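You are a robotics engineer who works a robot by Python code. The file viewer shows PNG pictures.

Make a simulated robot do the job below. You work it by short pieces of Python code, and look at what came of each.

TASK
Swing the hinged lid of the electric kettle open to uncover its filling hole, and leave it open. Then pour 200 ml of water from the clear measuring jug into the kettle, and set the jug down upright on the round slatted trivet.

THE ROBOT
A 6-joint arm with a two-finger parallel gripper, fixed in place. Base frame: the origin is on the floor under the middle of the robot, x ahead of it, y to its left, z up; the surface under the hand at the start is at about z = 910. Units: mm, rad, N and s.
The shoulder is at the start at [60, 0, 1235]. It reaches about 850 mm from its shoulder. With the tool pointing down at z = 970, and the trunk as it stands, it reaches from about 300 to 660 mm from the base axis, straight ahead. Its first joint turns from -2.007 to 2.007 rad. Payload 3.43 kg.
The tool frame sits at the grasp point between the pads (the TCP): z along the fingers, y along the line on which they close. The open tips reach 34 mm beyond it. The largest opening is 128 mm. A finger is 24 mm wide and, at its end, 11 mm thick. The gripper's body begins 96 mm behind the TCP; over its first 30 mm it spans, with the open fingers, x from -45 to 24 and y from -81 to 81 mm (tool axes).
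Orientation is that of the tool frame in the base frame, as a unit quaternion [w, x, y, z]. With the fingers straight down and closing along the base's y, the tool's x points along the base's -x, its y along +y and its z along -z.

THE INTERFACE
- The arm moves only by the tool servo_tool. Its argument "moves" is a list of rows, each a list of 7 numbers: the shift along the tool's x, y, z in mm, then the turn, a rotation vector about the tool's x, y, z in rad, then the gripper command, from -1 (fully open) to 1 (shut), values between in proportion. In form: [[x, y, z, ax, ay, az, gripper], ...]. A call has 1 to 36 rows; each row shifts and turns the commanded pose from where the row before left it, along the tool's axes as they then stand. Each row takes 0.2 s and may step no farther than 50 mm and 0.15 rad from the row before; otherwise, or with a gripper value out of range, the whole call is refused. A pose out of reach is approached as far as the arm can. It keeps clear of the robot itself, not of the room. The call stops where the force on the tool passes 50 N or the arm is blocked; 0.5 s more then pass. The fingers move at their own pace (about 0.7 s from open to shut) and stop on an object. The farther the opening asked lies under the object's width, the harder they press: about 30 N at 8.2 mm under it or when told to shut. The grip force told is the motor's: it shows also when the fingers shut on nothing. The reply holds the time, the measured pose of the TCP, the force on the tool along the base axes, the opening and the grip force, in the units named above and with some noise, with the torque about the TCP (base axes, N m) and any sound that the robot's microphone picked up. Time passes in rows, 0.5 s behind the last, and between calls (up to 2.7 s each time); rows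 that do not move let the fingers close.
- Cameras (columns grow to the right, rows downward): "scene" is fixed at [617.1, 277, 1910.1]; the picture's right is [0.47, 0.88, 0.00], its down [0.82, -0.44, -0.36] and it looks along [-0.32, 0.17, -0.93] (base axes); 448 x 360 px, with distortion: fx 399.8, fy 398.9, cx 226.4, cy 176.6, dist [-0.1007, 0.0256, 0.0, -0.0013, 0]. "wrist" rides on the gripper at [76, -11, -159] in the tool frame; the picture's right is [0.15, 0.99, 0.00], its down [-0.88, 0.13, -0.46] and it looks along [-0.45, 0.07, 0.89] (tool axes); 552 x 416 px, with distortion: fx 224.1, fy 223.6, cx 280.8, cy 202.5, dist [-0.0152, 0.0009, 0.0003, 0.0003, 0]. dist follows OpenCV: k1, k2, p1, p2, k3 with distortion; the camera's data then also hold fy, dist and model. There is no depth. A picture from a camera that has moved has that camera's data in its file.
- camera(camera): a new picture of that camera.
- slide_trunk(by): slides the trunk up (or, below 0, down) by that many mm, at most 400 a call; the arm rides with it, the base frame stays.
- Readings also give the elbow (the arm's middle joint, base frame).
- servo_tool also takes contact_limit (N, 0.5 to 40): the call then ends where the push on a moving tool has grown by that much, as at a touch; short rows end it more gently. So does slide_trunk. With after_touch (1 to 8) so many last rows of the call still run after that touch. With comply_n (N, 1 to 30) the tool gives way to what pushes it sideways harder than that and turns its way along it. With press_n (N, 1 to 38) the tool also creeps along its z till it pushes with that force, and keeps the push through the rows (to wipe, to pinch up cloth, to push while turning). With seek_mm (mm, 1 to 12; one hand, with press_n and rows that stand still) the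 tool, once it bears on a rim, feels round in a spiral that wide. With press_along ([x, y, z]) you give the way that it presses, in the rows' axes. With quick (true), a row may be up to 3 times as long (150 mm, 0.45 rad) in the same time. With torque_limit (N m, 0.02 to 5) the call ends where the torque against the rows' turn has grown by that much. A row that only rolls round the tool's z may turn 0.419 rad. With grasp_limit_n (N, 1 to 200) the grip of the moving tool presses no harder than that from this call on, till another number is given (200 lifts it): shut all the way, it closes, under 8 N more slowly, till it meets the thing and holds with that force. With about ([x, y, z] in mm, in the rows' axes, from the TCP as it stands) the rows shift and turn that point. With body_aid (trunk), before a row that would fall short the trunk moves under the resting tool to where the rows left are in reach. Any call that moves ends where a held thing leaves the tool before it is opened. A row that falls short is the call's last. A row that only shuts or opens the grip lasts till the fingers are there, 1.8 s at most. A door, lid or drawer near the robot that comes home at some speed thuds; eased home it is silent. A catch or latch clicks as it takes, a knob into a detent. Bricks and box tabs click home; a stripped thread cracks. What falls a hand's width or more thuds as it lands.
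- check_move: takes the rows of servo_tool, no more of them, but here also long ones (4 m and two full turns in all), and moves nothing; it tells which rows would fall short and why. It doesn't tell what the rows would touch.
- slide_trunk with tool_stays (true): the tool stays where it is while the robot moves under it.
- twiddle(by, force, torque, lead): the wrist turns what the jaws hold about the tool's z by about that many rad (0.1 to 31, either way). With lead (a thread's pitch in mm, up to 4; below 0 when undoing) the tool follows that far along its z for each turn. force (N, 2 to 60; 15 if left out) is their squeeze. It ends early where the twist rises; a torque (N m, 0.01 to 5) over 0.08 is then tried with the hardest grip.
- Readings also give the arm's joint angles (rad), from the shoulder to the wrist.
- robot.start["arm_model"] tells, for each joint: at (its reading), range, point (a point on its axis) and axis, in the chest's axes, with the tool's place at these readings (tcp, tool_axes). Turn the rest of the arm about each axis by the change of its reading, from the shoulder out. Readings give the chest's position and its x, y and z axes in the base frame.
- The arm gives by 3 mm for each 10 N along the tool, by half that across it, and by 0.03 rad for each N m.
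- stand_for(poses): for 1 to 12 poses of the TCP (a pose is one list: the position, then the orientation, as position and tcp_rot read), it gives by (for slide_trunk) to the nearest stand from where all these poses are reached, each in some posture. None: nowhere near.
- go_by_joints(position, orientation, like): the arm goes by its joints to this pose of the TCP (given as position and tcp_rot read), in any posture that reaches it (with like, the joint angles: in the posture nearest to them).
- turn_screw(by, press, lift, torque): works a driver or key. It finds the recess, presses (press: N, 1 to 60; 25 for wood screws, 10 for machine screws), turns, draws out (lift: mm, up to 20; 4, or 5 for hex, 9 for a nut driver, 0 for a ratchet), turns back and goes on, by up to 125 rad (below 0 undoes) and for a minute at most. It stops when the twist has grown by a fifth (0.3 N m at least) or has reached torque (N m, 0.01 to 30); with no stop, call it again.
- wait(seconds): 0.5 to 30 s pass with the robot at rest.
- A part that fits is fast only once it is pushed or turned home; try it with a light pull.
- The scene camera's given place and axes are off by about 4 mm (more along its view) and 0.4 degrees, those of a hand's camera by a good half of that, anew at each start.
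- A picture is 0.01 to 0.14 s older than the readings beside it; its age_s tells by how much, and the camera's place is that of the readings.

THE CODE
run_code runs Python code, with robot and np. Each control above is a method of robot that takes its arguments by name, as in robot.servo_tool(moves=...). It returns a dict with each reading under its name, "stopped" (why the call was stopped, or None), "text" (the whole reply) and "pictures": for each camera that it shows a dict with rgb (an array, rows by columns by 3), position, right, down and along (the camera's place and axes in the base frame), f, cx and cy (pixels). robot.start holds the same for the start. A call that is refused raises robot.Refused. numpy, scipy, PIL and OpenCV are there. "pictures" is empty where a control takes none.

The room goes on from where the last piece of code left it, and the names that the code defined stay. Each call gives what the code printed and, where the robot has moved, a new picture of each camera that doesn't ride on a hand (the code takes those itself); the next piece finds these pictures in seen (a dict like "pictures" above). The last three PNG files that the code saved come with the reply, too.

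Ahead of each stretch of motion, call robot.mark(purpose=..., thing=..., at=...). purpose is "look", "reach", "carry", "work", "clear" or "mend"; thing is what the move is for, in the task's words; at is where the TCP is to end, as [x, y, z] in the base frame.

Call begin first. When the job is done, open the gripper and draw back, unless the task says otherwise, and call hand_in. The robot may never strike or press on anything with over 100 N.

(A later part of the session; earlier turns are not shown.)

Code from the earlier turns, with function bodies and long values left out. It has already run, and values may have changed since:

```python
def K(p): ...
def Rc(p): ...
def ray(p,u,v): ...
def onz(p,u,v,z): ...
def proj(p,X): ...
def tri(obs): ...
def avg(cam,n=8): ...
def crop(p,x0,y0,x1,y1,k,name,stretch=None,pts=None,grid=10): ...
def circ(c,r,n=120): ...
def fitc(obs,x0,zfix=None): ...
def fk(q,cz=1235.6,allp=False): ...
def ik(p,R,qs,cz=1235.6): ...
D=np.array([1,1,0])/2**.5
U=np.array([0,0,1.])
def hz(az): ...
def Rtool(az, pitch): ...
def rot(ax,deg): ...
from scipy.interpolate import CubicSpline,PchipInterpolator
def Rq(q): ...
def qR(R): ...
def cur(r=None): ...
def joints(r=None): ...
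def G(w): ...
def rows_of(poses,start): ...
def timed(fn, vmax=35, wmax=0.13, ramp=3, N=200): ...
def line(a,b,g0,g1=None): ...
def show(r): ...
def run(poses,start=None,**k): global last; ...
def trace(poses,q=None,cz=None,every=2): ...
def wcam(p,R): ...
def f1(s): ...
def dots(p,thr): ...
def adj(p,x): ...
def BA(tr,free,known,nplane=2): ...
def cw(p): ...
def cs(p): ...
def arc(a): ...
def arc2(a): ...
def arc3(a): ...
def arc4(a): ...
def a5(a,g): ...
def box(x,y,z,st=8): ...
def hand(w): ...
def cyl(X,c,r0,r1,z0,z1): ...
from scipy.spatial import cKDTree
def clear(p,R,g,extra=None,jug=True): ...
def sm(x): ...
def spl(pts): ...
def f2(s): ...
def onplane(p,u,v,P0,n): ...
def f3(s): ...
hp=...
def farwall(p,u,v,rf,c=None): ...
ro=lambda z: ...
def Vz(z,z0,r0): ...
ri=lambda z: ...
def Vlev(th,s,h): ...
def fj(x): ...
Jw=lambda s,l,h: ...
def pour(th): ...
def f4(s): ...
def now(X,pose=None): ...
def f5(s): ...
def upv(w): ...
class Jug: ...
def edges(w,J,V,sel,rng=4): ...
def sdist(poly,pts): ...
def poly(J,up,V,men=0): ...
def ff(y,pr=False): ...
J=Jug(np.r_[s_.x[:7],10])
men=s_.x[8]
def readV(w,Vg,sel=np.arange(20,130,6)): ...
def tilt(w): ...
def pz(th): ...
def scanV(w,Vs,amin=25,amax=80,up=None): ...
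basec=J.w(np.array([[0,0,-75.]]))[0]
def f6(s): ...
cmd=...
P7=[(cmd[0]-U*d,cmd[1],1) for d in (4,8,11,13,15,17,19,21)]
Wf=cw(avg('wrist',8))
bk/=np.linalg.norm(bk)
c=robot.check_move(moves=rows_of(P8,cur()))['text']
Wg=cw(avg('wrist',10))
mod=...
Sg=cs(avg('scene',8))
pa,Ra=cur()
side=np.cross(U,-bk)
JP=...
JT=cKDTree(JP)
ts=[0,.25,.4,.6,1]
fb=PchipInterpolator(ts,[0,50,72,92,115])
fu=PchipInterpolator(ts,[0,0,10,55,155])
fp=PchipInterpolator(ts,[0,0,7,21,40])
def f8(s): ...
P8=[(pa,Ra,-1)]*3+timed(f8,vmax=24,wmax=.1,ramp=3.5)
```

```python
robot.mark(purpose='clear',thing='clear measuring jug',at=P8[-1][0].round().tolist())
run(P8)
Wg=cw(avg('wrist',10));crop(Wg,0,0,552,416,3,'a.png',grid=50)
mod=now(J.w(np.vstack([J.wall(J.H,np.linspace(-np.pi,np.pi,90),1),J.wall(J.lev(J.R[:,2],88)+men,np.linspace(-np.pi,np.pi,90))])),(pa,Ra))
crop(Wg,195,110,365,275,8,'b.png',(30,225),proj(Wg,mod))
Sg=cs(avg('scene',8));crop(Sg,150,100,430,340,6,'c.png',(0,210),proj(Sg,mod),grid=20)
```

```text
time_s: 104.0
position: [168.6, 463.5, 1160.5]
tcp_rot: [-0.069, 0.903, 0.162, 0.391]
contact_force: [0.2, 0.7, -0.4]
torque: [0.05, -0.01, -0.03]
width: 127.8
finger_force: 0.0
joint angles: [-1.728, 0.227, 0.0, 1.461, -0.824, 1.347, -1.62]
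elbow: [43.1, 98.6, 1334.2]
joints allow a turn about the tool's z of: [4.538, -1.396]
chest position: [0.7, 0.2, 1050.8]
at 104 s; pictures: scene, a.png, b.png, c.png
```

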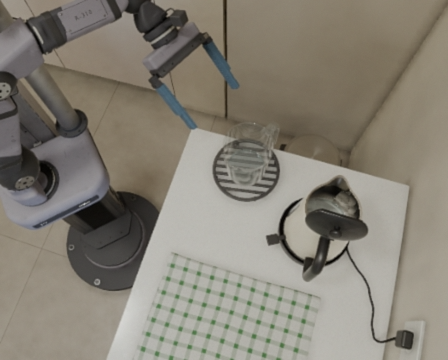

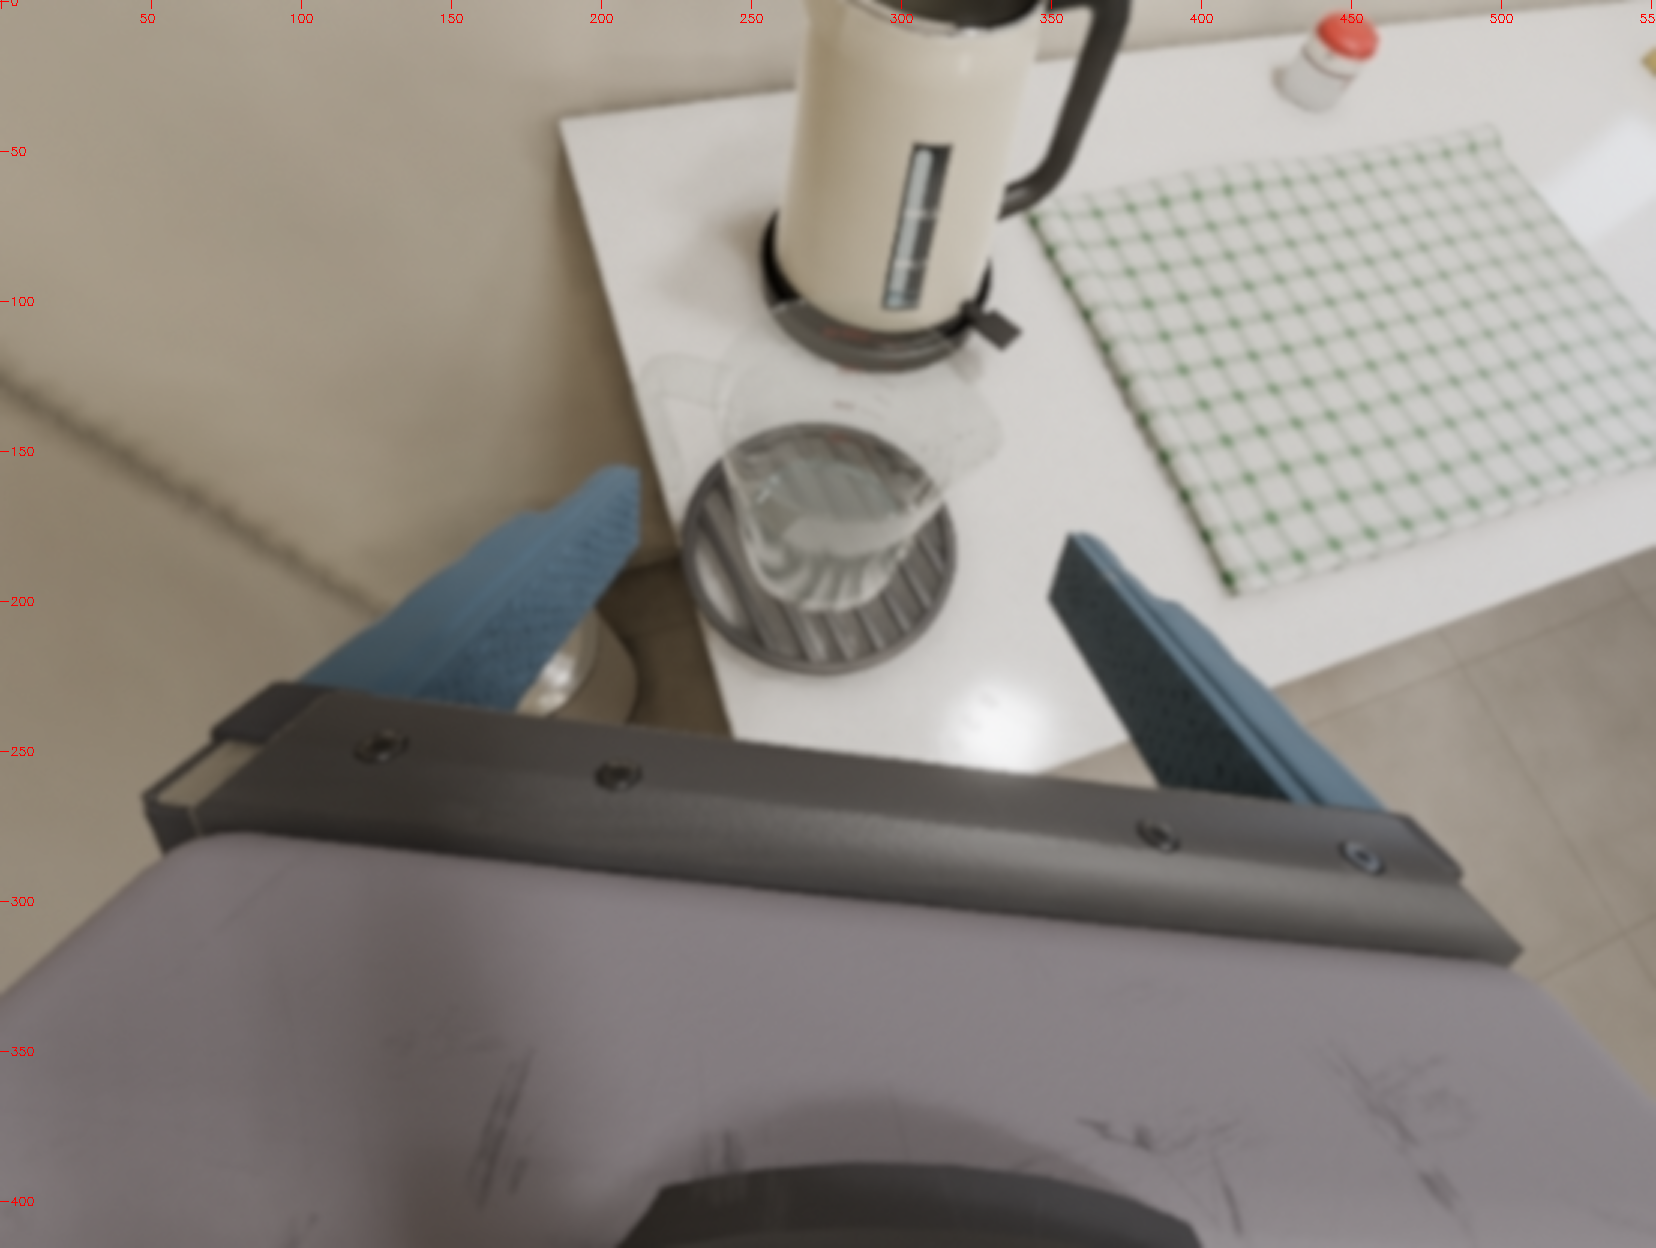

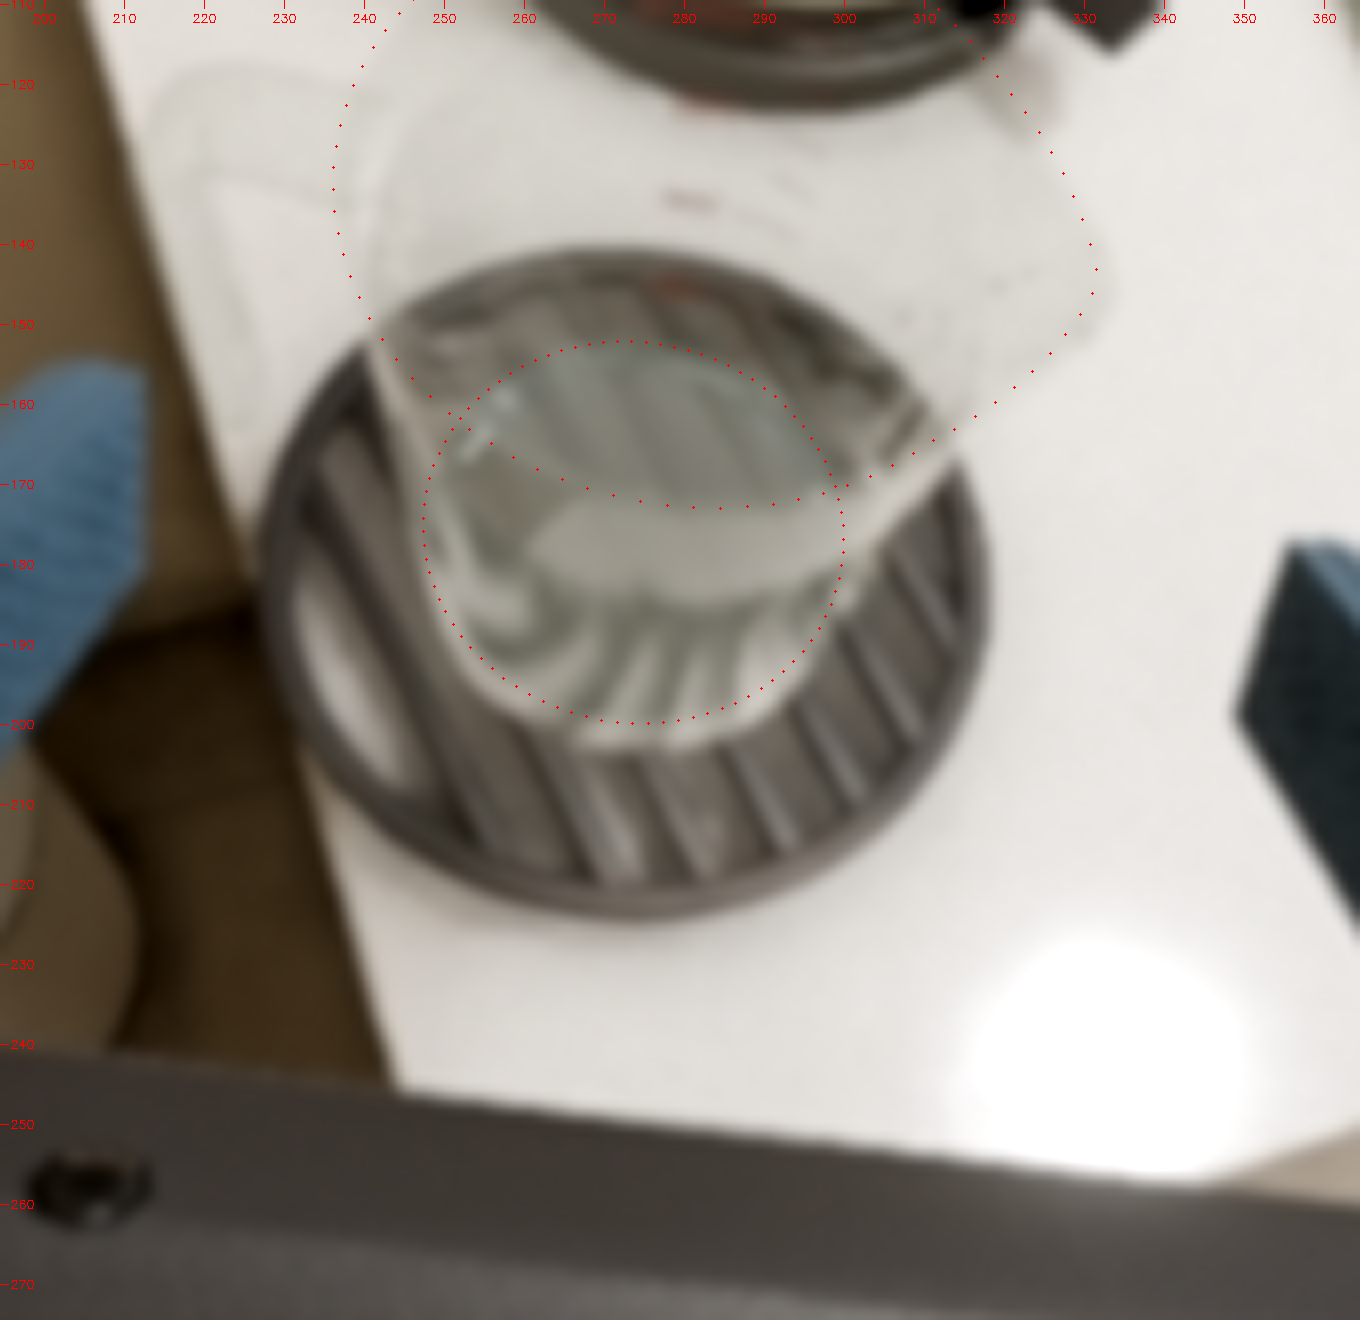

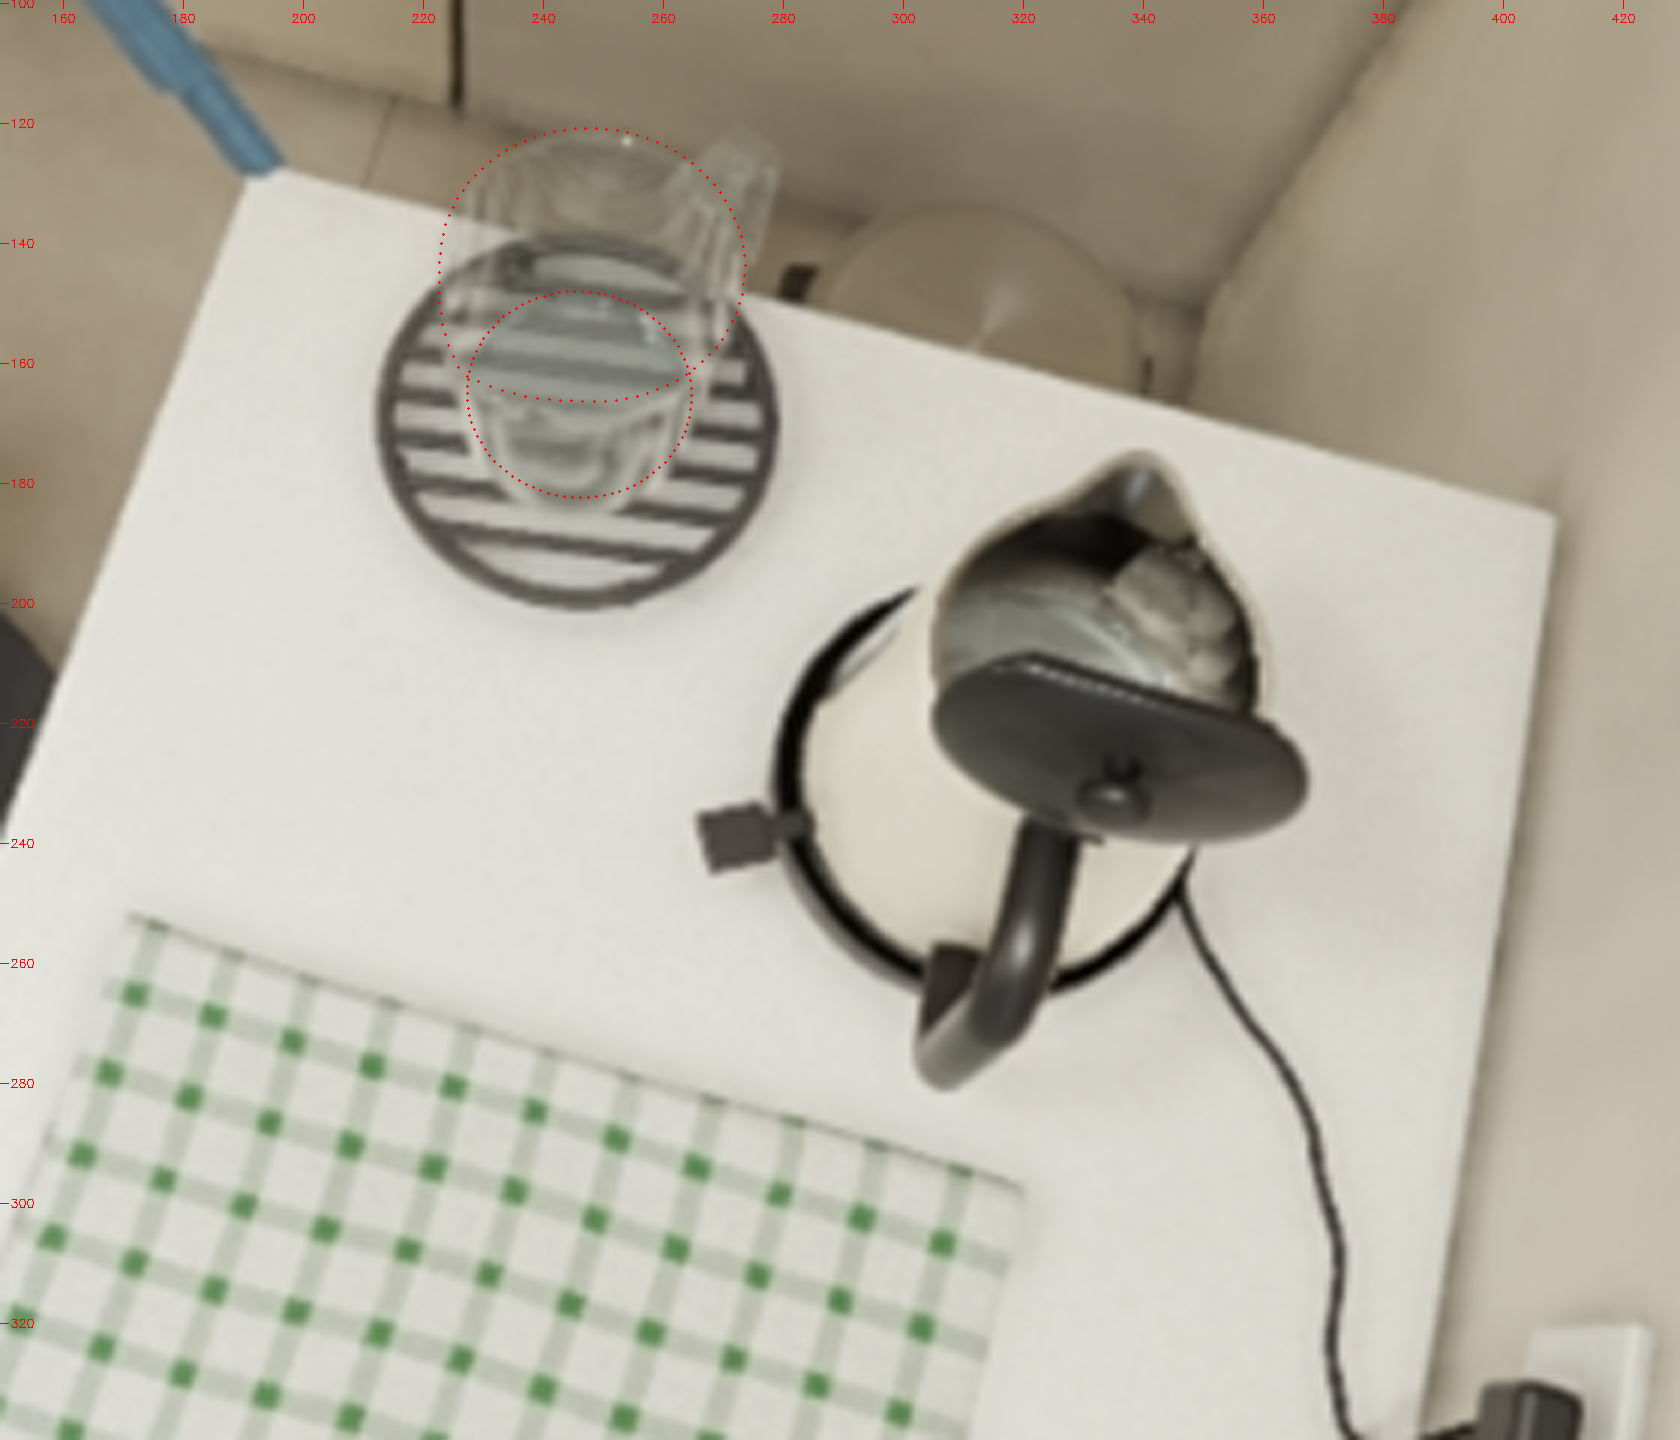

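Request:
hand_in()

```text
Handed in.
```

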